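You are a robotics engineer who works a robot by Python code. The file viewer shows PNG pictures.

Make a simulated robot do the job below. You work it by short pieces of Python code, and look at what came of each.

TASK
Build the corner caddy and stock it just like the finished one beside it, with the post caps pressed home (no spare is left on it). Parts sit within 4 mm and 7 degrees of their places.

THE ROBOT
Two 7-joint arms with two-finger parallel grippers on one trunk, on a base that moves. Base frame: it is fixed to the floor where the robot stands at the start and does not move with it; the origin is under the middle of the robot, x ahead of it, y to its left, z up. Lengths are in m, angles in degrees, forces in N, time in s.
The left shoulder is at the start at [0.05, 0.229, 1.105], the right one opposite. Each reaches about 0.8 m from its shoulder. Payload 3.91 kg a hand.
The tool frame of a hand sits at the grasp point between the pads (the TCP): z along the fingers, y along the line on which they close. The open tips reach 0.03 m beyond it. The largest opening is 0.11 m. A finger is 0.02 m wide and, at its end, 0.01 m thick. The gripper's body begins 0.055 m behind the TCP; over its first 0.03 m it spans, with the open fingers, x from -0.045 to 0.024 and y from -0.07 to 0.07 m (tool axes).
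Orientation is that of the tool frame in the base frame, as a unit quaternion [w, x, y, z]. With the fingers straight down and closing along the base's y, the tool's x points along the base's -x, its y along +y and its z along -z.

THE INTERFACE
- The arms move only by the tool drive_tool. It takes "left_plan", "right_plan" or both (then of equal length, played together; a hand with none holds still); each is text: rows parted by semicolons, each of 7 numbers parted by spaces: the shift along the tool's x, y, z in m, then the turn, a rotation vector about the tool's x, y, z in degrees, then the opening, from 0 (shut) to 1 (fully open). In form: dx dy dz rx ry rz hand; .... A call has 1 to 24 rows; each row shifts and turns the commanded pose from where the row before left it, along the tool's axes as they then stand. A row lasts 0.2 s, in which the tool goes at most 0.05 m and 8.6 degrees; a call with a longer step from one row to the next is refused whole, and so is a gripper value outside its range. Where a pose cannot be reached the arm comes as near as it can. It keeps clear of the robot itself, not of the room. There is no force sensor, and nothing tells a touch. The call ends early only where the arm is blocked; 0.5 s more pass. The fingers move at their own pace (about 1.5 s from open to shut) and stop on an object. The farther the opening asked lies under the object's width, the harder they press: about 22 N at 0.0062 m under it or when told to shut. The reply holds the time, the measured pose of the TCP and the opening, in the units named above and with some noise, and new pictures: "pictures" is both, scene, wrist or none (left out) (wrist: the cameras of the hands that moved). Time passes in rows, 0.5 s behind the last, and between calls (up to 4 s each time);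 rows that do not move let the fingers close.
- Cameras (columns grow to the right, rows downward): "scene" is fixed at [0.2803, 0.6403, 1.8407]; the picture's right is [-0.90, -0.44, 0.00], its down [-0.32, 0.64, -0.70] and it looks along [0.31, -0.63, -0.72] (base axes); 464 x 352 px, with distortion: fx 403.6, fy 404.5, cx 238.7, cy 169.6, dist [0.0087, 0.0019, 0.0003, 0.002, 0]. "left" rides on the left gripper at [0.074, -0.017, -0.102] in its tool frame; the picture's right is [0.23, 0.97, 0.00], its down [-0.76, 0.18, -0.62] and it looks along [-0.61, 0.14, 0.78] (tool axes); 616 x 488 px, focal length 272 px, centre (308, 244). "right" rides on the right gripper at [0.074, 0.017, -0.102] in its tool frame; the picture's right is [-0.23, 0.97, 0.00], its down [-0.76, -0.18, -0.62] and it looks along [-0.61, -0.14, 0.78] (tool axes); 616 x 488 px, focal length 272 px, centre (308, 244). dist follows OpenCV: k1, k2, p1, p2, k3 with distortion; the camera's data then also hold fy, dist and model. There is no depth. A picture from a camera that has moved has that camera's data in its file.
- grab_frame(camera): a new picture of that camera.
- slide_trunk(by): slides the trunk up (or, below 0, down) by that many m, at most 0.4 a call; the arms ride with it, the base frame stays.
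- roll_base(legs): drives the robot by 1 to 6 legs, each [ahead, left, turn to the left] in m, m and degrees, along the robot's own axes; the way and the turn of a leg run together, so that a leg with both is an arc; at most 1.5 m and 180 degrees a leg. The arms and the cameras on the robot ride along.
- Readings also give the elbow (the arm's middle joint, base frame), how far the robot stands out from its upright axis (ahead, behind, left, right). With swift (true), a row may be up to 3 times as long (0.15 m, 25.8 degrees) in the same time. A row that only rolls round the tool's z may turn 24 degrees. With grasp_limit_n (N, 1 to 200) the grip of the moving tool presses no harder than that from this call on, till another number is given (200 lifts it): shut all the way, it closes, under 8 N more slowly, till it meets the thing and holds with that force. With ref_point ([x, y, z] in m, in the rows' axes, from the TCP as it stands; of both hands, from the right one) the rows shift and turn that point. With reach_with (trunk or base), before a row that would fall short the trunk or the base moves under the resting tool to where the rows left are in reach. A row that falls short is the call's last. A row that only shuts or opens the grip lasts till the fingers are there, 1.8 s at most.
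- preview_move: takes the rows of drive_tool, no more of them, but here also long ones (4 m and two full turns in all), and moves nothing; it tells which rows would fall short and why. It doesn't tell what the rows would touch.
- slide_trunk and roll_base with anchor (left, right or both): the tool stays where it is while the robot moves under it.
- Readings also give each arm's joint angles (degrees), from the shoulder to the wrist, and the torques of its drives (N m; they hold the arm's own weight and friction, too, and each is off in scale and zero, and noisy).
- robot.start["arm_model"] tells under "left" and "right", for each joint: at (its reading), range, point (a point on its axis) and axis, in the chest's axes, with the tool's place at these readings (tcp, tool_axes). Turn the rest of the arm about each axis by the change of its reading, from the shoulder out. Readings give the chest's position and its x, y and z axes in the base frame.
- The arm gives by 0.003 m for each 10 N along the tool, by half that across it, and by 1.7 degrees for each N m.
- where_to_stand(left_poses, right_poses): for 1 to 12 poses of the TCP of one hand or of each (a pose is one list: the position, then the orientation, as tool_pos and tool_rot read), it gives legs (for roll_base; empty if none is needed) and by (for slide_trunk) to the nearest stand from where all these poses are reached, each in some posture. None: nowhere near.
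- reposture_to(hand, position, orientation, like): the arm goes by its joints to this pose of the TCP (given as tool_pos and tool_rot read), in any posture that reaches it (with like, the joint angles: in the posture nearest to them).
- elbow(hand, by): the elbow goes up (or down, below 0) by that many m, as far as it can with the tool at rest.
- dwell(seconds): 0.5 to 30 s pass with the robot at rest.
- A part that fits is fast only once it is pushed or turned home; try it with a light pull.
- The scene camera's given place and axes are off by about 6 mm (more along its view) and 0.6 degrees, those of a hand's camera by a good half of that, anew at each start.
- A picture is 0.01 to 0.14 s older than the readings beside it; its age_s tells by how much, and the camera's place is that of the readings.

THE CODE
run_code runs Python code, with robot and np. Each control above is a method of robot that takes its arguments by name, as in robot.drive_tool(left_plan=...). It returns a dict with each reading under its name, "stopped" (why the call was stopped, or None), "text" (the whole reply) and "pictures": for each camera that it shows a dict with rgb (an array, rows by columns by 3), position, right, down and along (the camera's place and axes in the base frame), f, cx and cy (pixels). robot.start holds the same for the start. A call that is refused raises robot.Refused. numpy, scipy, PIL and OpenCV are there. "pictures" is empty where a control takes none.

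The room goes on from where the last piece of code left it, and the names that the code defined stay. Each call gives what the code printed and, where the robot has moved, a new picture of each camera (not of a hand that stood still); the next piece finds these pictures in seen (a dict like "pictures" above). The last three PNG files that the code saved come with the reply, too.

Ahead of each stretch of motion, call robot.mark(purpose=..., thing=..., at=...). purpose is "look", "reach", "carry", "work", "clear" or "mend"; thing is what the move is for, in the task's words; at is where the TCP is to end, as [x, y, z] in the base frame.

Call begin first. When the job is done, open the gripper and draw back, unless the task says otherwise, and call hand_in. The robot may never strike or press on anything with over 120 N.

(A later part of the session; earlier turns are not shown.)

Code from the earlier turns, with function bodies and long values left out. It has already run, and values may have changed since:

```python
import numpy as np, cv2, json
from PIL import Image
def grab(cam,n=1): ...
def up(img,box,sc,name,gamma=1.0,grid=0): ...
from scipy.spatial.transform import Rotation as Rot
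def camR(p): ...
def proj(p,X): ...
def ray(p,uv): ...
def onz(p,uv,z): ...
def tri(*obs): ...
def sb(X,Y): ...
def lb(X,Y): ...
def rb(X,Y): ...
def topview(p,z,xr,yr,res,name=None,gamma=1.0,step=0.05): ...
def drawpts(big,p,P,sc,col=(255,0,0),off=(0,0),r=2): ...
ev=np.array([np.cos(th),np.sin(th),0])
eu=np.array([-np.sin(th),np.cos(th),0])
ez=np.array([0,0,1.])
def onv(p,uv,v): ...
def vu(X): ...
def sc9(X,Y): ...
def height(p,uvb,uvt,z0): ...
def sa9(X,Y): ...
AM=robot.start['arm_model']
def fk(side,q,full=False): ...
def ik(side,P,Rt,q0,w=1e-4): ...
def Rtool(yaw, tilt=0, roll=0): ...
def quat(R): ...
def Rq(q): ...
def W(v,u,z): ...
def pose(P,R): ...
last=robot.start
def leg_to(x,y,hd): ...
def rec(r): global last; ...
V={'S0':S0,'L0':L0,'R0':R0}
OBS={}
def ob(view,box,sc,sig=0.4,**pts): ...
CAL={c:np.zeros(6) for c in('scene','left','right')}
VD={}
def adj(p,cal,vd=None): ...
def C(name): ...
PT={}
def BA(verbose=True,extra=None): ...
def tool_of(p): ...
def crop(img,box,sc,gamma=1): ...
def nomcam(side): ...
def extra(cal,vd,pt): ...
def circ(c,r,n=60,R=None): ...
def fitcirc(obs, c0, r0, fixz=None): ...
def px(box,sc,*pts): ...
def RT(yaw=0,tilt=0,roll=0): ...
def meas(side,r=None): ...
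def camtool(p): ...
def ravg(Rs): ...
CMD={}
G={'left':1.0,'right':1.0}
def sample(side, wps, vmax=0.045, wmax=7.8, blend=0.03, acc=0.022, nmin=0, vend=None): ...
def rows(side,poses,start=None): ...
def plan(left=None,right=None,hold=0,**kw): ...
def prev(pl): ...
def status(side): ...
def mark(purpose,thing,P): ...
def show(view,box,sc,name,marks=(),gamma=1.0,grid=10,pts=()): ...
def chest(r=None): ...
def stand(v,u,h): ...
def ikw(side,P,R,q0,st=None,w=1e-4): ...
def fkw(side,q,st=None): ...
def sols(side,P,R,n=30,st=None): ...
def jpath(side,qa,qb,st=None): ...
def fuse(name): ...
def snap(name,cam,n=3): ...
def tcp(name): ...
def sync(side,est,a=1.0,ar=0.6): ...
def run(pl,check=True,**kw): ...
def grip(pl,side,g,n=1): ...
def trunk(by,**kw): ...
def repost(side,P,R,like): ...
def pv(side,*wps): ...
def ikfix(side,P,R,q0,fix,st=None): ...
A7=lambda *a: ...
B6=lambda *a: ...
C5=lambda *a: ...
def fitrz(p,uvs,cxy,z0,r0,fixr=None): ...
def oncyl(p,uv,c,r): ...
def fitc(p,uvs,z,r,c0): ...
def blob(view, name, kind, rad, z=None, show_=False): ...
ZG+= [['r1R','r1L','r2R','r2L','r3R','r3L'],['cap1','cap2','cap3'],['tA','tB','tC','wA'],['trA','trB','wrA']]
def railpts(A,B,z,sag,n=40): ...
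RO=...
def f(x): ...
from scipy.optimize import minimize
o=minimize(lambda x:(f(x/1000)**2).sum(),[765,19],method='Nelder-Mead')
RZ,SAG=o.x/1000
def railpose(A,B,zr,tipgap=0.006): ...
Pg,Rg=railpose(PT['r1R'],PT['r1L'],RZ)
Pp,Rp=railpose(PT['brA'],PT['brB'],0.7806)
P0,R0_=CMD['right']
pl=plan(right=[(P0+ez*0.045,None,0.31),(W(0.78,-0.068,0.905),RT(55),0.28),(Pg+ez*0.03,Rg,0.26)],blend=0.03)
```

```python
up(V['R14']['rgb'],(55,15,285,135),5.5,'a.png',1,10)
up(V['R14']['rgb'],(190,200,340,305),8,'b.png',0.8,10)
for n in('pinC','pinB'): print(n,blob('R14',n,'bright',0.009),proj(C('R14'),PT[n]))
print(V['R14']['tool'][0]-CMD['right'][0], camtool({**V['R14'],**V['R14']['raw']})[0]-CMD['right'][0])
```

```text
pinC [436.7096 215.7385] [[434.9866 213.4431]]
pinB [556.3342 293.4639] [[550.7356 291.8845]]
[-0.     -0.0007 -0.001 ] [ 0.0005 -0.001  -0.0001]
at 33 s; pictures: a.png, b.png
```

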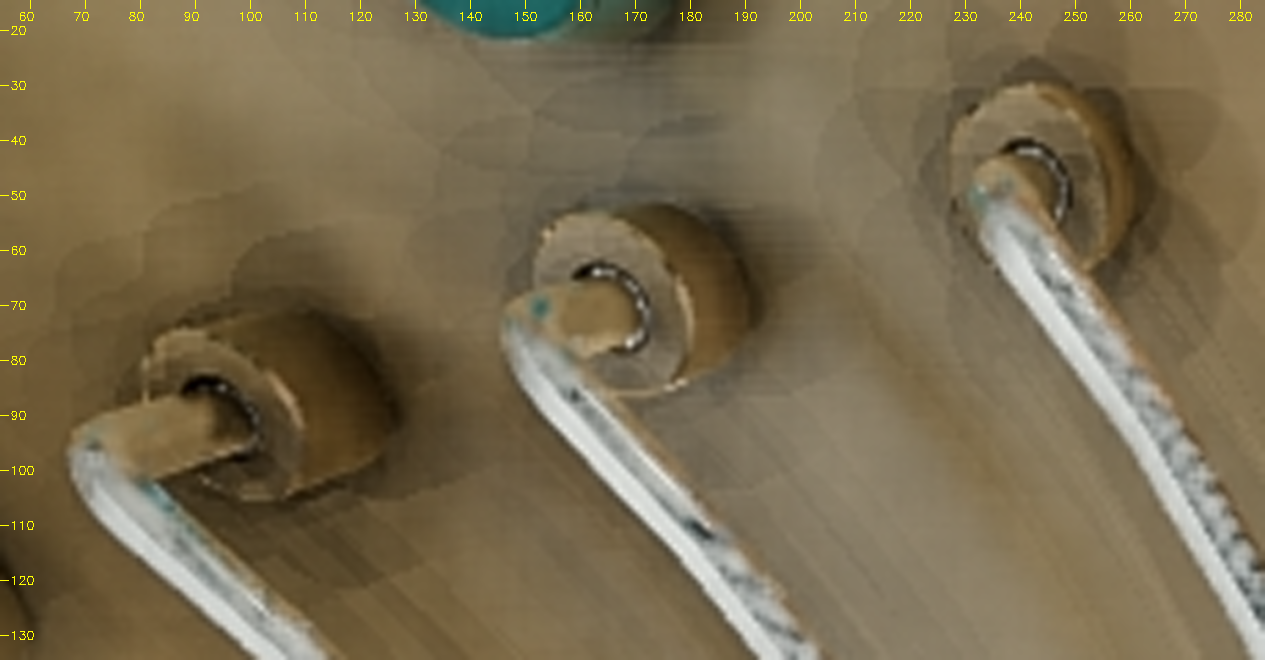

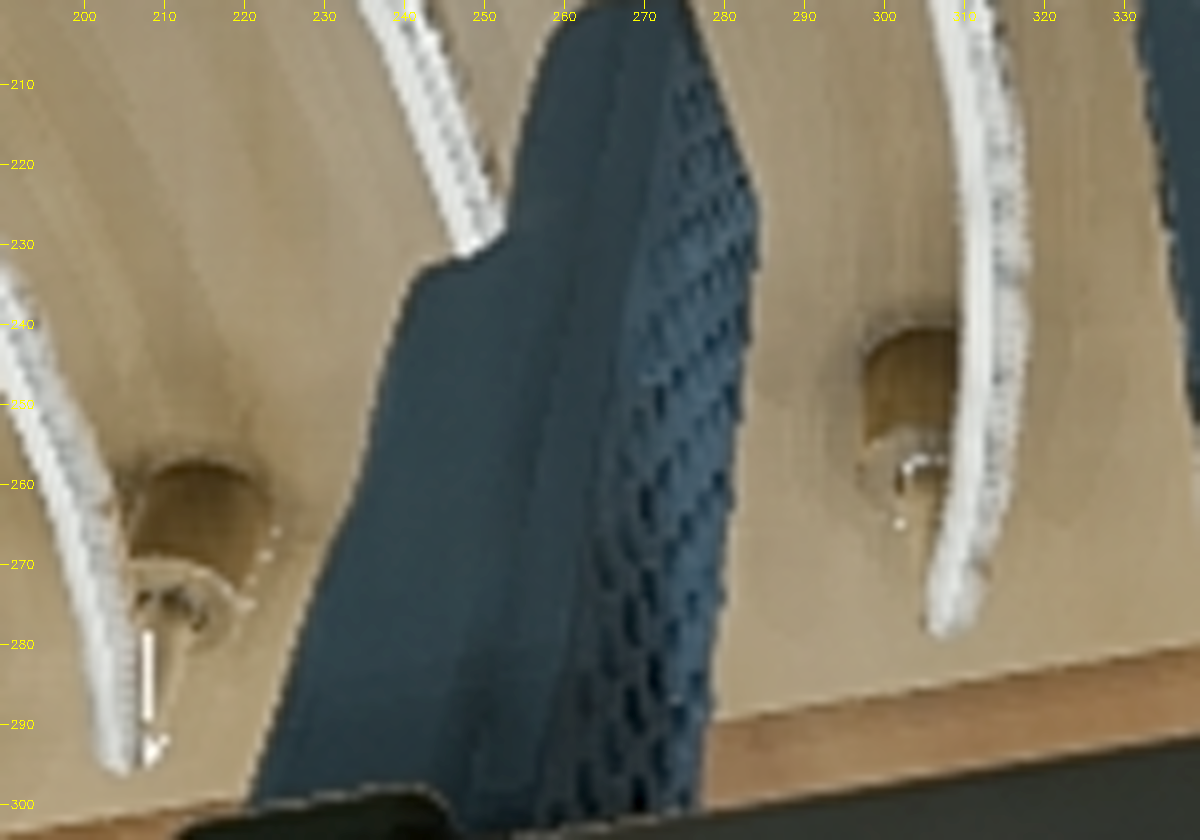

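```python
ob('R14',(55,15),5.5,0.35,r1R=(1030,183),r2R=(612,303),r3R=(222,416))
ob('R14',(190,200),8,0.45,r1L=(926,481),r3L=(172,612))
OBS[('R14','pinC')]=(blob('R14','pinC','bright',0.009),0.5)
for k in list(OBS):
    if k[1][0]=='r' and k[0]!='R14': OBS[k]=(OBS[k][0],1.0)
BA(False,extra=extra)
def rep(ns=None):
    for n in (ns or PT):
        if n[:2]!='wc': print(n,vu(PT[n]),{v:round(float(np.linalg.norm(proj(C(v),PT[n])[0]-OBS[v,n][0])),1) for v,m in OBS if m==n})
    for c in CAL: print(c,(CAL[c][:3]*1000).round(2),np.degrees(CAL[c][3:]).round(2))
    print({v:(VD[v][:3]*1000).round(1).tolist() for v in list(VD)[-12:]})
rep(['pinA','pinB','pinC','brA','brB','r1R','r1L','r2R','r2L','r3R','r3L'])
RO2=[('R14',px((130,0),3.5,(440,283),(520,410),(585,540),(625,660),(645,780),(643,880))+px((190,200),8,(995,250),(985,450)))]
def f(x,RO):
    P=railpts(PT['r1R'],PT['r1L'],x[0],x[1],1500); return np.array([np.linalg.norm(proj(C(v),P)-uv,axis=1).min() for v,uvs in RO for uv in uvs])
o=minimize(lambda x:(f(x/1000,RO+RO2+RO2)**2).sum(),[765,19],method='Nelder-Mead'); print(o.x,f(o.x/1000,RO+RO2).round(1))
RZ,SAG=o.x/1000
show('R14',(130,0,470,300),3.5,'a.png',[railpts(PT['r1R'],PT['r1L'],RZ,SAG)],pts=['r1R','r1L','r2R','r2L','r3R','r3L','pinA','pinC','pinB'])
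print(vu(tcp('R14')[0]-CMD['right'][0])*1000)
```

```text
pinA [ 0.6534 -0.1314  0.7692] {'L1': 0.2, 'R1': 0.3, 'L0': 0.2, 'R0': 0.6, 'R2': 0.2, 'R8': 0.1, 'R12': 0.3}
pinB [0.6606 0.0749 0.7693] {'L1': 0.4, 'L0': 0.4, 'S0': 0.5, 'L2': 0.2, 'R8': 0.1, 'R12': 0.2}
pinC [ 0.7568 -0.0316  0.7693] {'L1': 0.2, 'R1': 0.1, 'S0': 0.5, 'L2': 0.4, 'R2': 0.3, 'R12': 0.1, 'R14': 0.1}
brA [ 0.6254 -0.105   0.7543] {'L1': 0.3, 'R1': 0.3, 'L0': 0.1, 'R0': 0.5, 'R8': 0.0, 'R12': 0.1}
brB [0.6304 0.0504 0.7543] {'L1': 0.3, 'L0': 0.2, 'R0': 0.6, 'S0': 0.2, 'R8': 0.1, 'R12': 0.1}
r1R [ 0.8504 -0.1493  0.7429] {'R10': 0.5, 'R2': 0.6, 'R5': 0.5, 'R7': 1.1, 'R14': 0.1}
r1L [0.8575 0.0061 0.7428] {'R2': 1.8, 'L6': 0.3, 'R5': 0.5, 'R7': 1.8, 'R14': 0.1}
r2R [ 0.8952 -0.1511  0.7428] {'R10': 0.9, 'R5': 0.6, 'R7': 0.7, 'R14': 0.1}
r2L [0.9025 0.0037 0.7428] {'R2': 1.0, 'L6': 0.5, 'R5': 0.5, 'R7': 0.8}
r3R [ 0.9404 -0.1528  0.7428] {'R10': 0.2, 'R5': 0.2, 'R7': 0.1, 'R14': 0.0}
r3L [0.947  0.0023 0.7429] {'R2': 1.1, 'L6': 0.4, 'R5': 0.2, 'R7': 0.7, 'R14': 0.3}
scene [ 0.75 -1.84  0.19] [-0.29 -0.23 -0.64]
left [0.03 2.6  4.01] [-0.08 -0.28 -0.01]
right [-0.24 -2.68 -0.3 ] [ 0.02 -0.4  -0.04]
{'L1': [0.1, 0.2, 0.1], 'R0': [0.5, -0.2, 0.2], 'R1': [0.1, 0.3, 0.1], 'L2': [0.2, -0.1, -0.1], 'R2': [-0.1, 0.3, 0.5], 'R8': [-0.4, 0.1, -0.2], 'R12': [0.2, 0.5, -0.2], 'L6': [-0.4, 0.0, 0.0], 'R10': [-0.1, 0.1, -0.2], 'R5': [-0.2, -0.1, -0.1], 'R7': [0.1, -0.1, -0.2], 'R14': [0.4, -1.5, -0.1]}
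[768.9588  19.8471] [0.6 0.4 0.5 0.1 0.3 0.7 0.4 0.1 0.3 0.1 1.2 0.2 0.1 0.1 0.6 1.1 0.2 1.  0.6 0.1 0.3 0.6 0.3 0.1 0.5 0.5 0.1 0.  0.2 0.1 0.1 0.4 0.2]
[ 0.8621 -2.1006 -1.1405]
at 33 s; pictures: a.png
```

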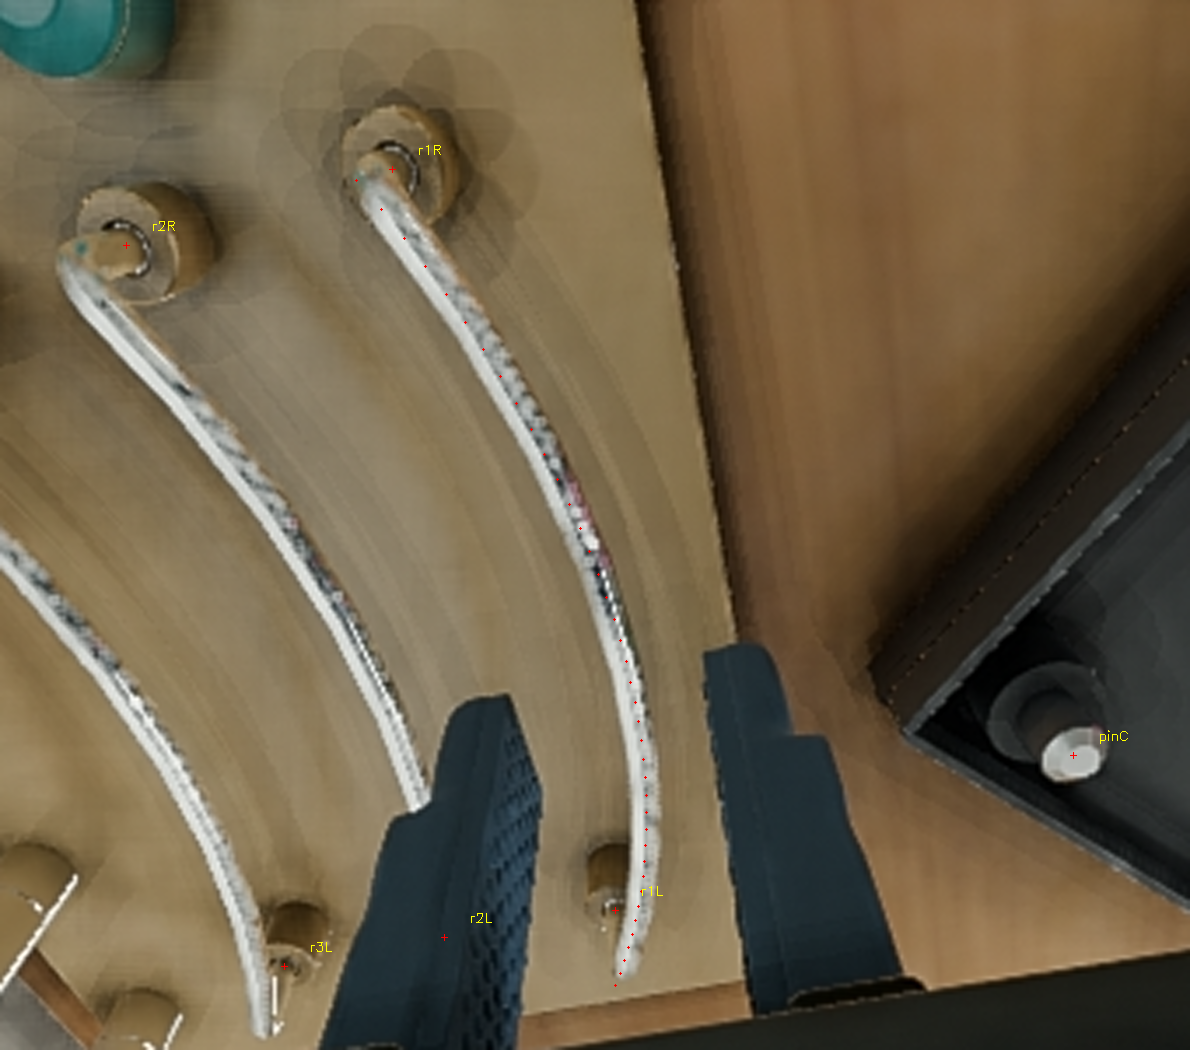

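```python
sync('right',tcp('R14'),1.0,0.8)
Pg,Rg=railpose(PT['r1R'],PT['r1L'],RZ,0.007); print(vu(Pg))
pl=plan(right=[(Pg+ez*0.012,Rg,0.17),(Pg,None,0.14)],vmax=0.015,acc=0.012)
r=run(pl); snap('R15','right')
show('R15',(130,0,470,300),3.5,'a.png',[railpts(PT['r1R'],PT['r1L'],RZ,SAG)],pts=['r1R','r1L','r2R','r2L','r3R','r3L','pinA','pinC','pinB'])
```

```text
[ 0.8341 -0.0707  0.792 ]
{"right joints allow a turn about the tool's z of": [200.0, -150.0]}
right vuz [ 0.8329 -0.068   0.7935] err mm [-1.3  2.6  1.5] deg [ 0.09 -0.07  0.02] w 0.0151 q [75.9, 22.4, -87.9, 93.5, 76.7, -87.3, -16.0] tq [13.64, 0.42, 6.91, 1.8, 0.0, 0.09, 0.07]
t 34.2 chest [0.3697, -0.1016, 1.072]
at 34 s; pictures: scene, right, a.png
```

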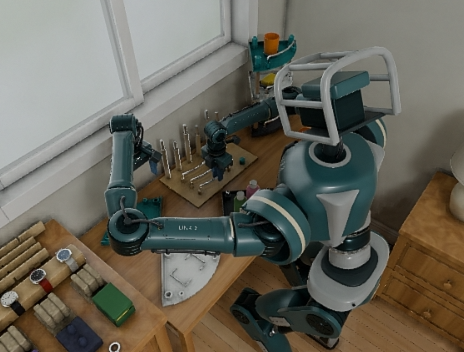

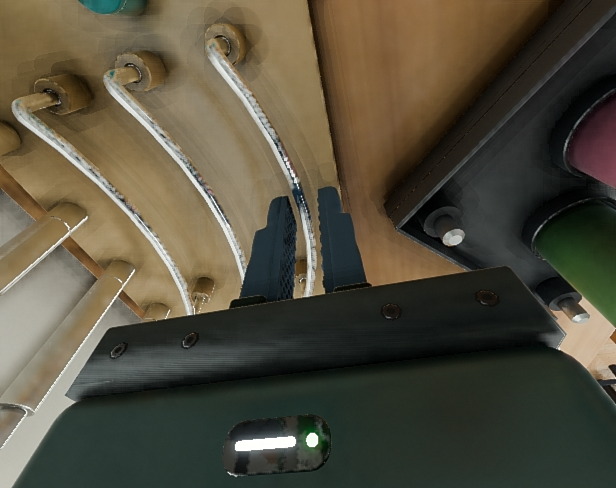

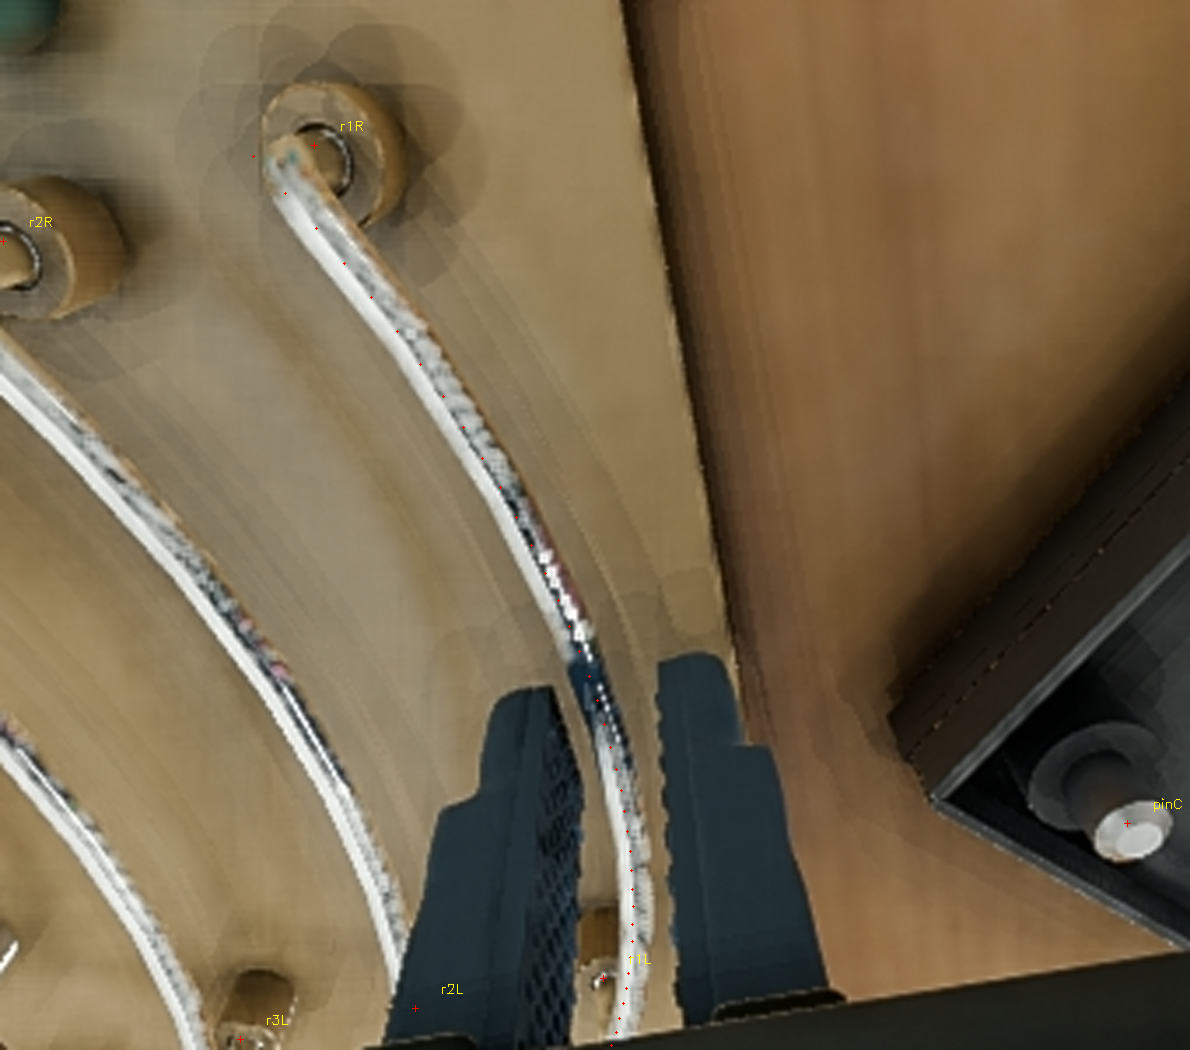

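```python
ob('R15',(130,0),3.5,0.4,r1R=(323,160),r2R=(8,257))
ob('R15',(130,0),3.5,0.7,r1L=(606,982))
OBS[('R15','pinC')]=(blob('R15','pinC','bright',0.009),0.5)
BA(False,extra=extra); rep(['pinC','brA','brB','r1R','r1L'])
Pt,Rt=tcp('R15'); print('cmd diff',vu(Pt-CMD['right'][0])*1000)
print([(PT[n]-Pt)@Rt*1000 for n in('r1R','r1L')], (railpts(PT['r1R'],PT['r1L'],RZ,SAG,3)[1]-Pt)@Rt*1000)
```

```text
pinC [ 0.7565 -0.0314  0.7697] {'L1': 0.2, 'R1': 0.1, 'S0': 0.4, 'L2': 0.4, 'R2': 0.2, 'R12': 0.1, 'R14': 0.4, 'R15': 0.3}
brA [ 0.6252 -0.1048  0.7546] {'L1': 0.3, 'R1': 0.2, 'L0': 0.1, 'R0': 0.5, 'R8': 0.0, 'R12': 0.1}
brB [0.6302 0.0505 0.7546] {'L1': 0.4, 'L0': 0.2, 'R0': 0.6, 'S0': 0.2, 'R8': 0.1, 'R12': 0.1}
r1R [ 0.8502 -0.1488  0.7431] {'R10': 0.5, 'R2': 0.7, 'R5': 0.5, 'R7': 1.1, 'R14': 0.2, 'R15': 0.3}
r1L [0.8574 0.0063 0.743 ] {'R2': 1.6, 'L6': 0.4, 'R5': 0.5, 'R7': 2.0, 'R14': 0.3, 'R15': 0.7}
scene [ 0.86 -1.91  0.39] [-0.28 -0.23 -0.63]
left [-0.    2.64  3.92] [-0.09 -0.3  -0.01]
right [-0.34 -2.71 -0.48] [ 0.02 -0.44 -0.05]
{'R0': [0.5, -0.2, 0.2], 'R1': [0.2, 0.3, 0.0], 'L2': [0.1, -0.1, -0.0], 'R2': [-0.1, 0.4, 0.5], 'R8': [-0.5, 0.1, -0.1], 'R12': [0.2, 0.5, -0.2], 'L6': [-0.4, 0.1, -0.0], 'R10': [-0.1, 0.2, -0.1], 'R5': [-0.2, -0.0, -0.1], 'R7': [0.1, -0.0, -0.2], 'R14': [0.4, -0.9, 0.1], 'R15': [0.0, -1.0, -0.4]}
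cmd diff [-1.0284  0.9815  0.9512]
[array([ 78.3419, -20.7037,  49.7622]), array([-77.0107, -20.6103,  50.0121])] [ 0.6401 -0.8437 23.9548]
at 34 s; pictures: none, as the robot has not moved
```

```python
print('back edge',[vu(onz(C('L6'),uv,0.718)) for uv in px((185,0),5,(60,1000),(500,1097))+px((0,0),5,(125,835),(520,912))],[vu(onz(C('R10'),uv,0.718)) for uv in px((410,110),6,(800,932),(1200,878))])
# posts from L6 and R7: shoulder and tip
sh1=tri((C('L6'),px((0,0),5,(322,1156))[0]),(C('S0'),sc9(118,446))); print('p1 shoulder',vu(sh1[0]),sh1[1])
t1=tri((C('L6'),px((0,0),5,(168,1272))[0]),(C('S0'),sc9(103,366))); print('p1 tip',vu(t1[0]),t1[1])
s2=tri((C('L6'),px((0,0),5,(157,982))[0]),(C('S0'),sc9(236,440))); print('p2 shoulder',vu(s2[0]),s2[1])
t2=tri((C('L6'),px((0,0),5,(14,1082))[0]),(C('S0'),sc9(223,378))); print('p2 tip',vu(t2[0]),t2[1])
s3=tri((C('R7'),px((375,160),5,(1073,808))[0]),(C('S0'),sc9(324,306))); print('p3 shoulder',vu(s3[0]),s3[1])
t3=tri((C('R7'),px((375,160),5,(1188,938))[0]),(C('S0'),sc9(310,226))); print('p3 tip',vu(t3[0]),t3[1])
for b in [(166,698),(264,625),(354,555),(441,488),(528,422),(616,362)]: print(vu(onz(C('S0'),sc9(*b),0.7235)))
def margin(side,q):
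    rg=np.array(AM[side]['range']); return np.minimum(q-rg[:,0],rg[:,1]-q).min()
def best(side,P,R,st=None,seeds=None):
    out=[]
    for q1 in (60,85,110):
        q0=np.array([q1,30,-q1-5,110,85,-85,60.]) if side=='right' else np.array([q1,30,-q1-5,110,-85,85,-110.])
        q,e,a=ikw(side,P,R,q0,st,3e-5)
        if e<0.001 and a<0.3: out.append((round(margin(side,q)),q.round(0)))
    return max(out,key=lambda x:x[0]) if out else None
for tilt in (30,):
  for side,hs in(('right',(20,45,70)),('left',(-20,-45,-70))):
    for n in('pinA','pinB','pinC'):
      for hd in hs:
        R=RT(hd,tilt); P=np.r_[PT[n][:2],0.885]-R[:,2]*0.012; print(tilt,side,n,hd,vu(P-0.19*R[:,2]).round(2),best(side,P,R))
```

```text
back edge [array([1.0457, 0.0986, 0.718 ]), array([1.0497, 0.2381, 0.718 ]), array([ 1.0471, -0.1394,  0.718 ]), array([ 1.0469, -0.0351,  0.718 ])] [array([ 1.0483, -0.044 ,  0.718 ]), array([1.0517, 0.0438, 0.718 ])]
p1 shoulder [0.9928 0.0346 0.8891] [2.3, 0.6]
p1 tip [1.0042 0.024  0.9149] [0.3, 0.1]
p2 shoulder [ 1.0076 -0.0379  0.8308] [0.7, 0.2]
p2 tip [ 1.0041 -0.0322  0.8716] [1.9, 0.5]
p3 shoulder [ 0.9734 -0.0707  0.874 ] [16.2, 5.4]
p3 tip [ 0.9771 -0.0713  0.9096] [20.2, 6.1]
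[1.0085 0.0206 0.7235]
[ 1.0061 -0.0365  0.7235]
[ 1.0051 -0.0922  0.7235]
[ 1.0038 -0.1479  0.7235]
[ 1.0021 -0.2051  0.7235]
[ 0.9971 -0.2616  0.7235]
30 right pinA 20 [ 0.56 -0.17  1.06] None
30 right pinA 45 [ 0.58 -0.2   1.06] None
30 right pinA 70 [ 0.62 -0.23  1.06] None
30 right pinB 20 [0.57 0.04 1.06] (17, array([102.,  -6., -98., 125.,  66., -87., 113.]))
30 right pinB 45 [0.59 0.   1.06] (14, array([ 84.,   5., -89., 130.,  56., -89.,  79.]))
30 right pinB 70 [ 0.63 -0.02  1.06] (15, array([ 81.,  13., -86., 129.,  63., -76.,  47.]))
30 right pinC 20 [ 0.66 -0.07  1.06] (14, array([  71.,   23.,  -76.,  130.,   50., -100.,   77.]))
30 right pinC 45 [ 0.69 -0.1   1.06] (13, array([ 67.,  31., -70., 131.,  57., -88.,  47.]))
30 right pinC 70 [ 0.72 -0.13  1.06] (18, array([ 65.,  35., -66., 126.,  70., -80.,  14.]))
30 left pinA -20 [ 0.56 -0.1   1.06] (15, array([  92.,   -8.,  -93.,  122., -118.,   96.,  -70.]))
30 left pinA -45 [ 0.58 -0.06  1.06] (17, array([  93.,    1.,  -94.,  127., -120.,   82.,  -95.]))
30 left pinA -70 [ 0.62 -0.04  1.06] (17, array([  97.,    8.,  -97.,  127., -113.,   62., -124.]))
30 left pinB -20 [0.57 0.11 1.06] None
30 left pinB -45 [0.59 0.15 1.06] None
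30 left pinB -70 [0.63 0.17 1.06] None
30 left pinC -20 [0.66 0.   1.06] (17, array([  76.,   19.,  -81.,  127., -128.,   98.,  -99.]))
30 left pinC -45 [0.69 0.04 1.06] (16, array([  73.,   27.,  -77.,  128., -122.,   85., -129.]))
30 left pinC -70 [0.72 0.06 1.06] (18, array([ 102.,   32., -105.,  123.,  -99.,   50., -154.]))
at 34 s; pictures: none, as the robot has not moved
```

```python
sync('right',tcp('R15'),1.0,0.8)
P0,R0_=CMD['right']; P0=P0+R0_@np.array([0.0003,-0.0005,0.0005])
G['right']=0.14
r=run({'right':[(P0,R0_,0.14),(P0,R0_,0.0)]}); snap('R16','right')
mark('carry','rail',railpose(PT['brA'],PT['brB'],0.781,0.007)[0])
r=run(plan(right=[(P0+ez*0.035,None)],vmax=0.015,acc=0.008)); snap('R17','right')
Image.fromarray(np.hstack([crop(V[n]['rgb'],(180,10,350,300),3) for n in('R15','R16','R17')])).save('a.png')
up(V['R17']['rgb'],(190,15,270,95),12,'b.png',1,10)
```

```text
{"right joints allow a turn about the tool's z of": [200.0, -150.0]}
right vuz [ 0.8337 -0.0688  0.7934] err mm [0.1 1.2 1. ] deg [ 0.04 -0.17  0.22] w 0.0048 q [75.9, 22.4, -87.9, 93.4, 76.7, -87.3, -16.3] tq [13.36, 0.32, 6.36, 2.03, 0.37, -0.21, 0.07]
t 34.9 chest [0.3698, -0.1016, 1.072]
{"right joints allow a turn about the tool's z of": [190.0, -150.0]}
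right vuz [ 0.8323 -0.0682  0.828 ] err mm [-1.3  1.8  0.6] deg [ 0.11 -0.08  0.06] w 0.0048 q [78.7, 22.8, -85.4, 95.3, 79.7, -91.0, -15.3] tq [14.33, -0.46, 7.14, 1.06, 0.12, -0.03, 0.05]
t 36.0 chest [0.3697, -0.1015, 1.072]
at 36 s; pictures: scene, right, a.png, b.png
```

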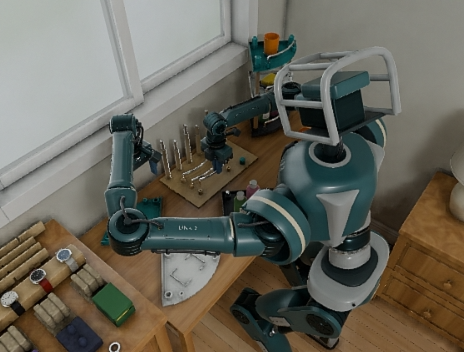

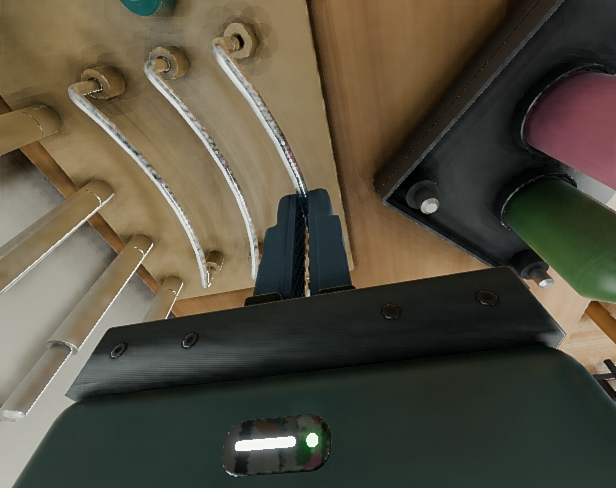

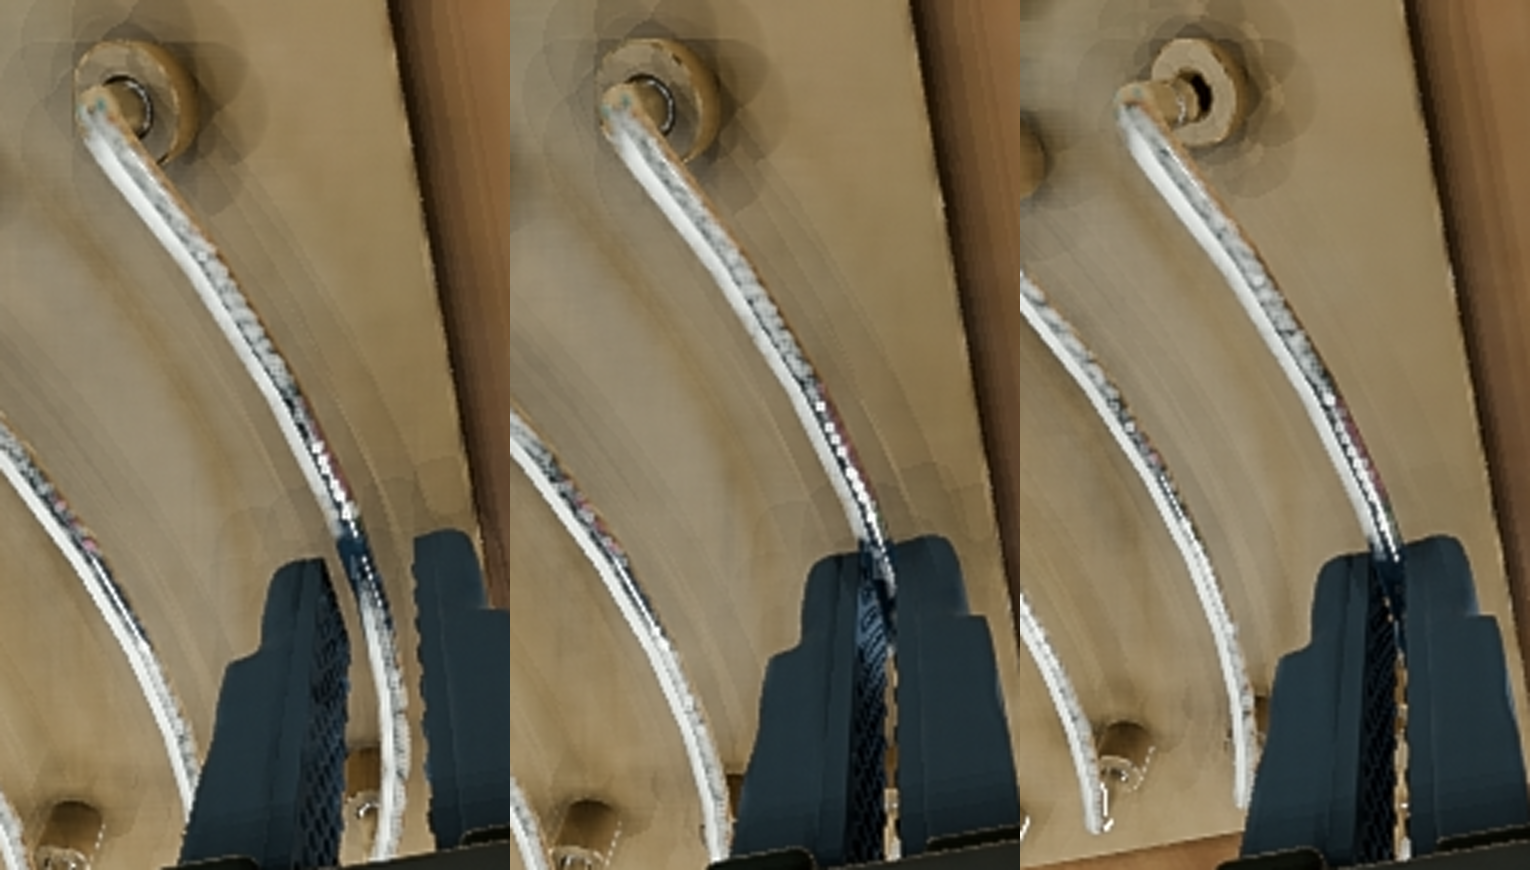

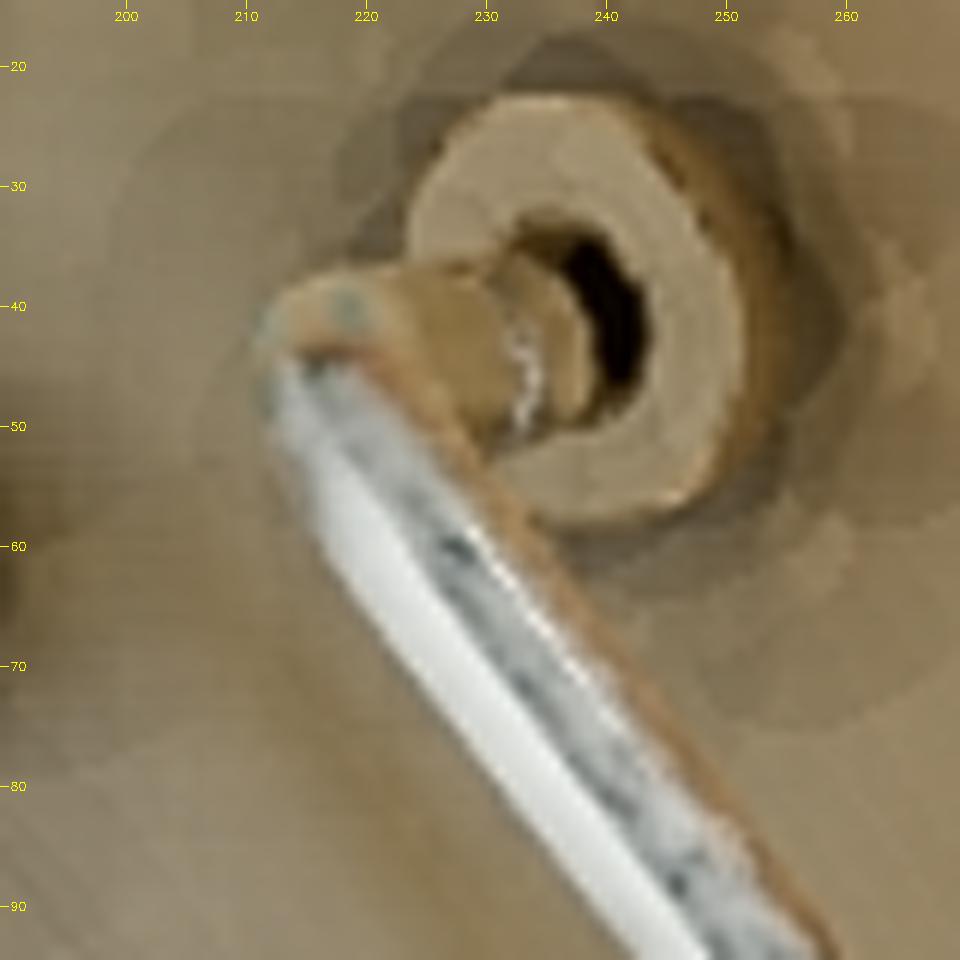

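```python
def track(v0,v1,name,half=14,search=8):
    # follow a landmark from one view to a near one by matching the patch around it
    uv0=OBS[(v0,name)][0]; uv1=proj(C(v1),PT[name])[0]
    s=4; g0=V[v0]['rgb'].astype(np.float32); g1=V[v1]['rgb'].astype(np.float32)
    def patch(g,uv,h): 
        t=(np.arange(2*h*s+1)/s-h); X,Y=np.meshgrid(uv[0]-.5+t,uv[1]-.5+t); return cv2.remap(g,X.astype(np.float32),Y.astype(np.float32),cv2.INTER_CUBIC,borderMode=cv2.BORDER_REPLICATE)
    m=cv2.matchTemplate(patch(g1,uv1,half+search),patch(g0,uv0,half),cv2.TM_CCOEFF_NORMED); j,i=np.unravel_index(m.argmax(),m.shape)
    return uv1+np.array([i,j])/s-search,m.max()
up(V['R15']['rgb'],(0,10,260,130),5,'a.png',1,10)
up(V['R16']['rgb'],(0,10,260,130),5,'b.png',1,10)
for n in('r1R','r2R','pinC'): print(n,OBS[('R15',n)][0],track('R15','R16',n,18 if n!='pinC' else 12))
```

```text
r1R [222.2857  45.7143] (array([226.8679,  44.961 ]), np.float32(0.92747015))
r2R [132.2857  73.4286] (array([136.4128,  73.0351]), np.float32(0.8642106))
pinC [453.7105 237.5475] (array([455.8528, 238.095 ]), np.float32(0.98598164))
at 36 s; pictures: a.png, b.png
```

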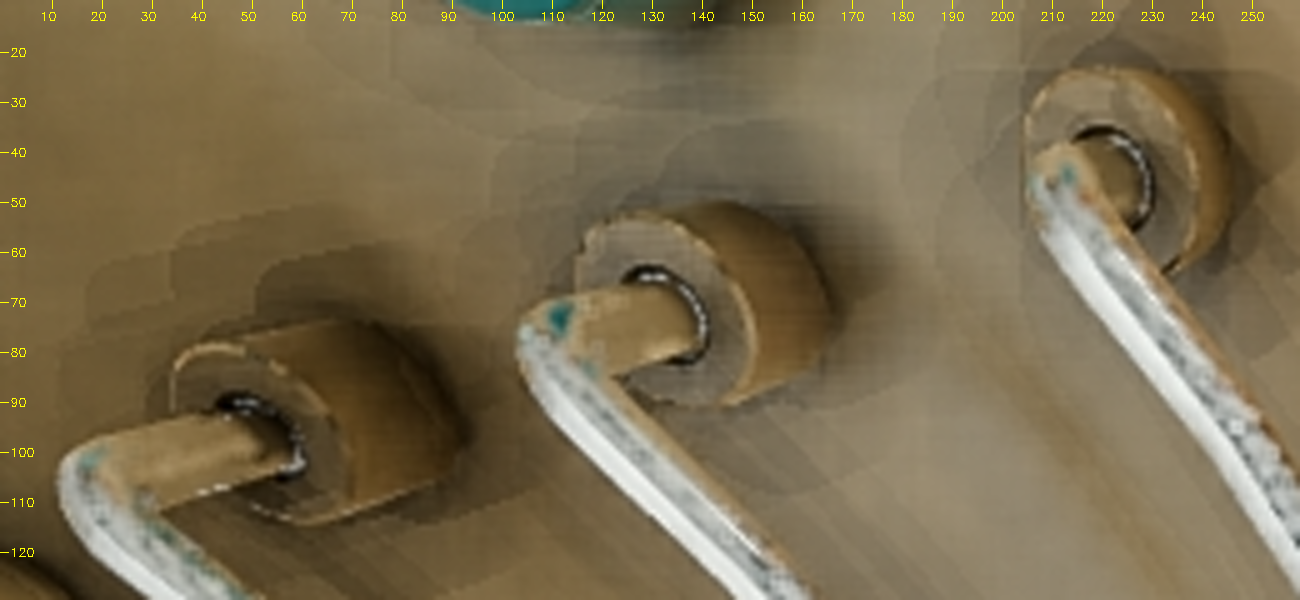

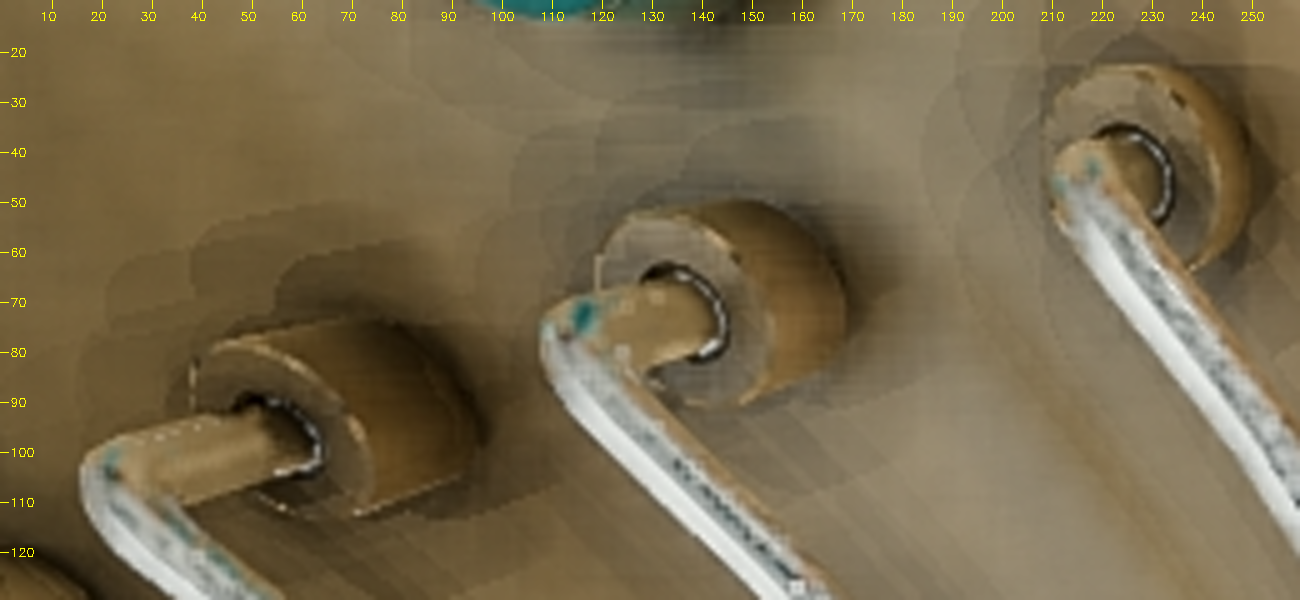

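```python
ob('R15',(0,10),5,0.35,r1R=(1111,178),r2R=(664,315),r3R=(262,433))
ob('R16',(0,10),5,0.35,r1R=(1133,175),r2R=(684,313),r3R=(281,432))
OBS[('R16','pinC')]=(blob('R16','pinC','bright',0.009),0.4)
ob('R17',(190,15),12,0.35,r1R=(577,311))
OBS[('R17','pinC')]=(blob('R17','pinC','bright',0.009),0.4)
BA(False,extra=extra); rep(['pinC','brA','brB','r1R','r1L'])
Pt,Rt=tcp('R16'); LEG=[(PT[n]-Pt)@Rt for n in('r1R','r1L')]; print(np.array(LEG)*1000,'z',Pt[2])
sync('right',tcp('R17'),1.0,0.8)
def fit2(legs,A,B,R0_):
    # level pose that lays two points of the hand on two targets
    d=R0_@(legs[1]-legs[0]); e=B-A; a=np.arctan2(e[1],e[0])-np.arctan2(d[1],d[0])
    R=Rot.from_rotvec([0,0,a]).as_matrix()@R0_; return (A+B)/2-R@(legs[0]+legs[1])/2,R
Pp,Rp=fit2(LEG,PT['brA'],PT['brB'],Rt); print(vu(Pp))
P0,R0_=CMD['right']
pl=plan(right=[(np.r_[P0[:2],0.945]-ev*0.03,None),(np.r_[Pp[:2],0.945],Rp),(Pp+ez*0.026,None)],blend=0.022,vmax=0.04)
r=run(pl); snap('R18','right')
show('R18',(130,0,470,300),3.5,'a.png',pts=['brA','brB','pinA','pinC','pinB'],gamma=0.7)
up(V['R18']['rgb'],(190,10,280,100),11,'b.png',0.7,10)
```

```text
pinC [ 0.7564 -0.0311  0.7698] {'L1': 0.3, 'R1': 0.1, 'S0': 0.4, 'L2': 0.4, 'R2': 0.2, 'R12': 0.2, 'R14': 0.2, 'R15': 0.7, 'R16': 0.0, 'R17': 0.8}
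brA [ 0.6251 -0.1046  0.7547] {'L1': 0.3, 'R1': 0.2, 'L0': 0.1, 'R0': 0.5, 'R8': 0.0, 'R12': 0.1}
brB [0.63   0.0506 0.7547] {'L1': 0.4, 'L0': 0.2, 'R0': 0.6, 'S0': 0.2, 'R8': 0.1, 'R12': 0.1}
r1R [ 0.8498 -0.1487  0.7431] {'R10': 0.6, 'R2': 0.7, 'R5': 0.6, 'R7': 1.1, 'R14': 0.3, 'R15': 0.4, 'R16': 0.2, 'R17': 0.4}
r1L [0.8571 0.0065 0.7431] {'R2': 1.6, 'L6': 0.4, 'R5': 0.5, 'R7': 2.0, 'R14': 0.2, 'R15': 0.5}
scene [ 0.8  -1.86  0.57] [-0.28 -0.23 -0.62]
left [-0.05  2.7   3.86] [-0.11 -0.32 -0.02]
right [-0.36 -2.67 -0.63] [-0.01 -0.45 -0.03]
{'L2': [0.1, -0.0, -0.0], 'R2': [0.0, 0.5, 0.6], 'R8': [-0.4, 0.2, -0.1], 'R12': [0.2, 0.5, -0.2], 'L6': [-0.5, 0.1, -0.0], 'R10': [-0.1, 0.3, -0.2], 'R5': [-0.2, 0.0, -0.1], 'R7': [0.1, -0.0, -0.2], 'R14': [0.2, -0.6, -0.1], 'R15': [-0.2, -0.6, -0.3], 'R16': [0.3, -0.6, -0.5], 'R17': [-0.2, -0.6, 0.4]}
[[ 78.21   -18.7223  49.9132]
 [-77.1388 -19.0164  50.2339]] z 0.793125475128453
[ 0.6086 -0.026   0.8047]
{"right joints allow a turn about the tool's z of": [60.0, -200.0]}
right vuz [ 0.6084 -0.0233  0.8281] err mm [-0.2  2.7 -2.6] deg [-0.08  0.04 -0.01] w 0.0048 q [84.1, 12.5, -96.3, 131.2, 80.5, -88.3, 31.0] tq [10.34, 0.32, 6.24, 1.48, 0.09, 0.08, 0.03]
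t 39.0 chest [0.3689, -0.1013, 1.0657]
at 39 s; pictures: scene, right, a.png, b.png
```

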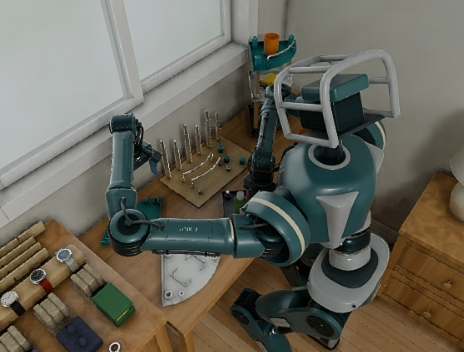

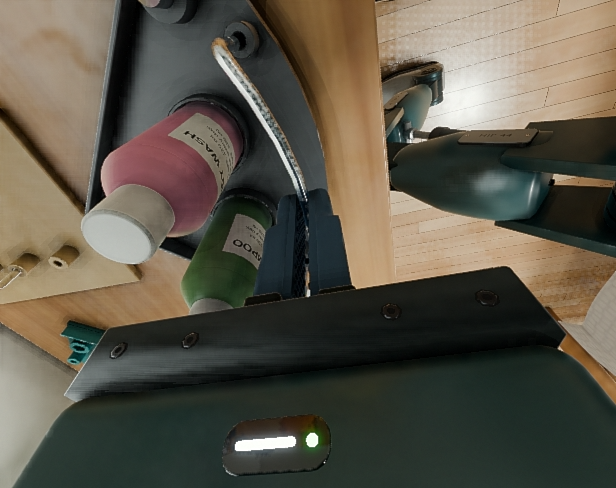

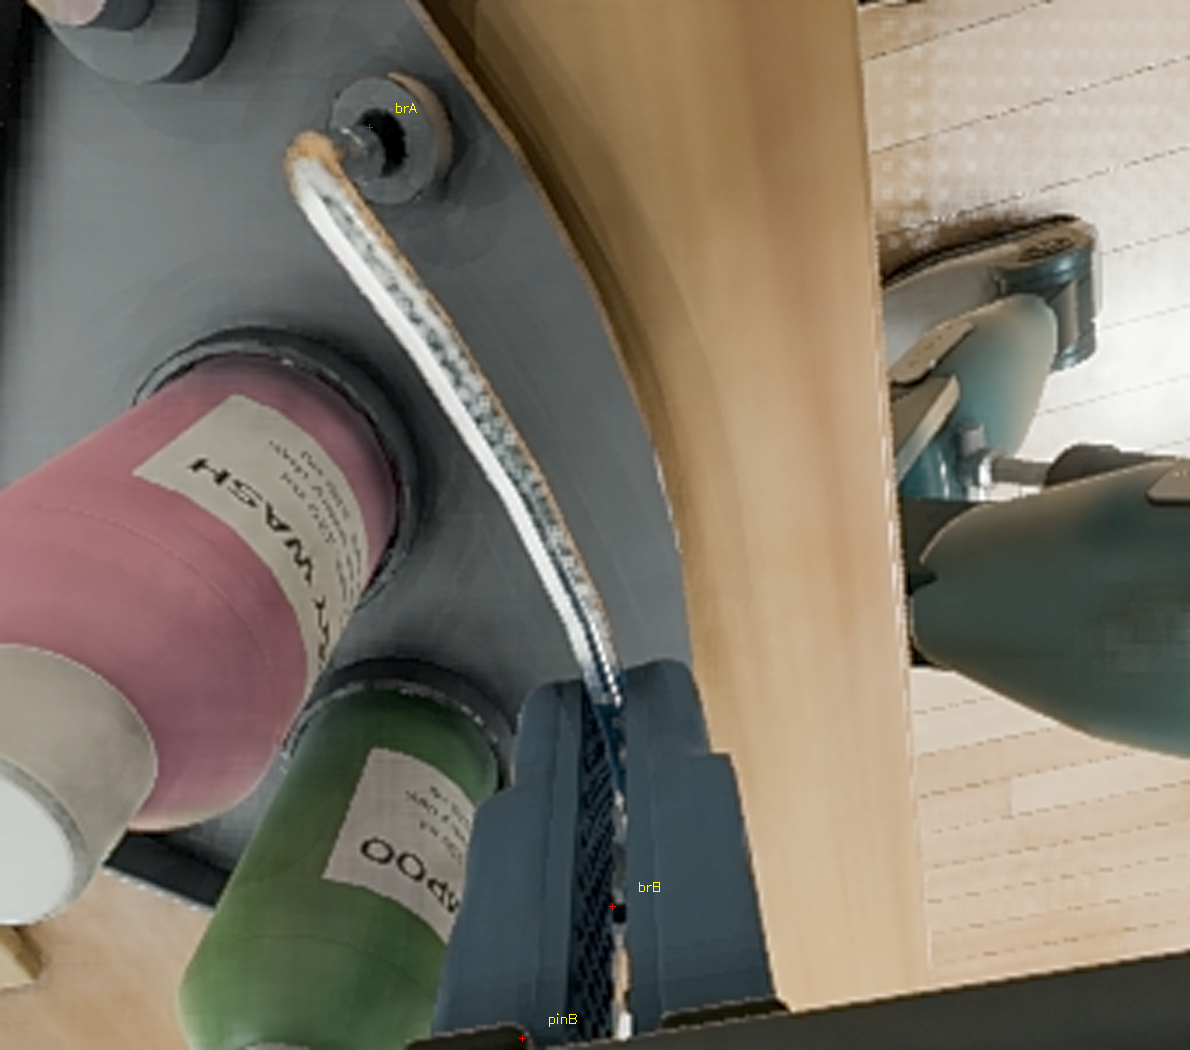

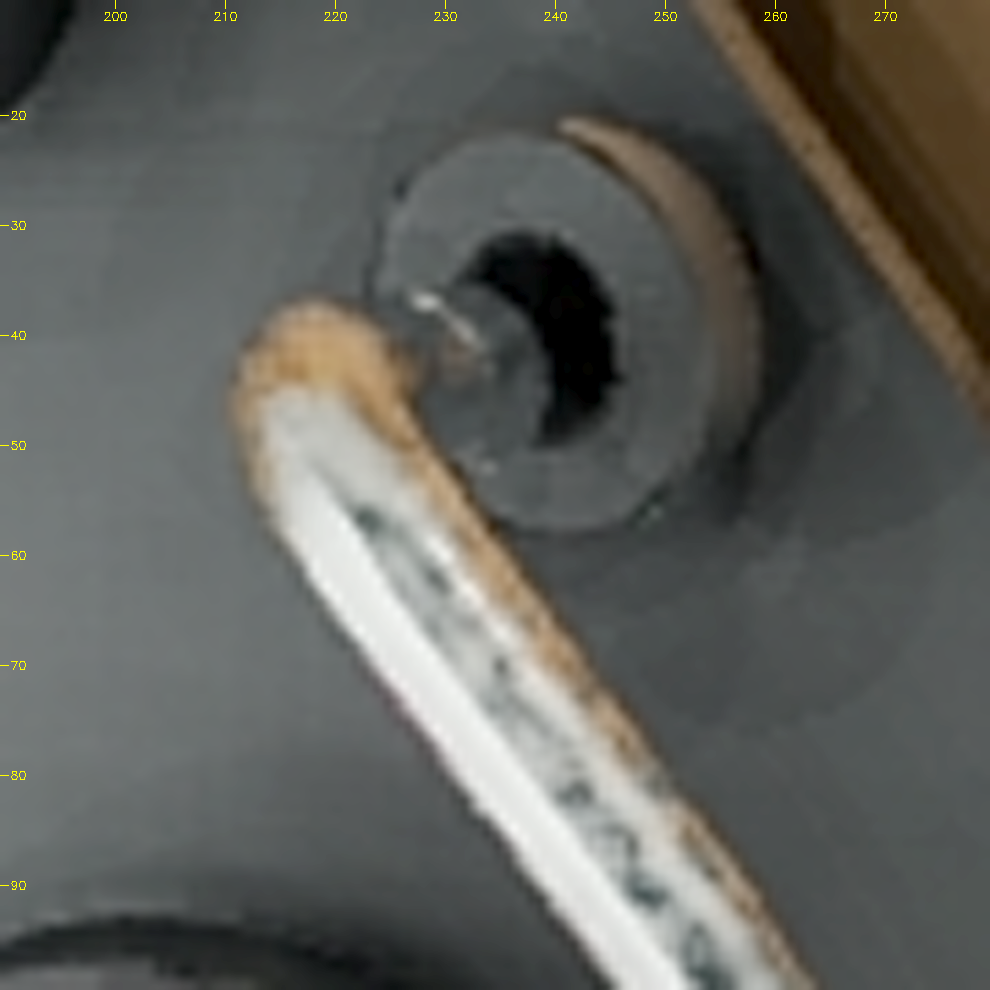

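```python
ob('R18',(190,10),11,0.25,brA=(537,335))
ob('R18',(130,0),3.5,1.0,brB=(620,913))
BA(False,extra=extra); rep(['brA','brB','r1R','r1L'])
Pt,Rt=tcp('R16'); LEG=[(PT[n]-Pt)@Rt for n in('r1R','r1L')]; print(np.array(LEG)*1000)
Pt,Rt=tcp('R18'); print('legs - sockets',[vu(Pt+Rt@l-PT[n])*1000 for l,n in zip(LEG,('brA','brB'))],'cmd diff',vu(Pt-CMD['right'][0])*1000)
def legmarks(Pt,Rt,l,dz,r): return circ(Pt+Rt@(l+np.array([0,0,dz])),r,40)
show('R18',(190,10,280,100),11,'b.png',[circ(PT['brA'],0.0034,40),circ(PT['brA'],0.0076,60),(legmarks(Pt,Rt,LEG[0],0,0.003),(255,255,0)),(legmarks(Pt,Rt,LEG[0],0.014,0.003),(0,255,0))],gamma=0.6)
show('R18',(290,230,330,300),12,'a.png',[circ(PT['brB'],0.0034,30),(legmarks(Pt,Rt,LEG[1],0.014,0.003),(0,255,0))],gamma=0.6)
```

```text
brA [ 0.6248 -0.1043  0.7549] {'L1': 0.2, 'R1': 0.3, 'L0': 0.1, 'R0': 0.5, 'R8': 0.0, 'R12': 0.1, 'R18': 0.0}
brB [0.6299 0.0508 0.7549] {'L1': 0.4, 'L0': 0.2, 'R0': 0.6, 'S0': 0.2, 'R8': 0.1, 'R12': 0.1, 'R18': 0.6}
r1R [ 0.8497 -0.1487  0.7431] {'R10': 0.6, 'R2': 0.6, 'R5': 0.5, 'R7': 1.1, 'R14': 0.3, 'R15': 0.4, 'R16': 0.2, 'R17': 0.4}
r1L [0.857  0.0066 0.7431] {'R2': 1.5, 'L6': 0.4, 'R5': 0.5, 'R7': 2.0, 'R14': 0.2, 'R15': 0.5}
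scene [ 0.78 -1.86  0.43] [-0.27 -0.24 -0.64]
left [-0.06  2.73  3.78] [-0.12 -0.33 -0.04]
right [-0.39 -2.56 -0.8 ] [-0.06 -0.45 -0.06]
{'R2': [-0.1, 0.6, 0.5], 'R8': [-0.4, 0.4, -0.2], 'R12': [0.2, 0.6, -0.2], 'L6': [-0.5, 0.1, -0.0], 'R10': [-0.1, 0.3, -0.2], 'R5': [-0.2, -0.0, -0.1], 'R7': [0.1, -0.1, -0.2], 'R14': [0.2, -0.4, -0.0], 'R15': [-0.2, -0.4, -0.3], 'R16': [0.2, -0.4, -0.5], 'R17': [-0.2, -0.4, 0.4], 'R18': [0.4, -1.5, -0.1]}
[[ 78.3858 -18.725   49.9373]
 [-77.0697 -19.0486  50.2679]]
legs - sockets [array([ 1.2941,  0.6516, 23.3275]), array([ 1.3675,  0.8622, 22.9809])] cmd diff [ 1.0342  1.2463 -2.676 ]
at 39 s; pictures: b.png, a.png
```

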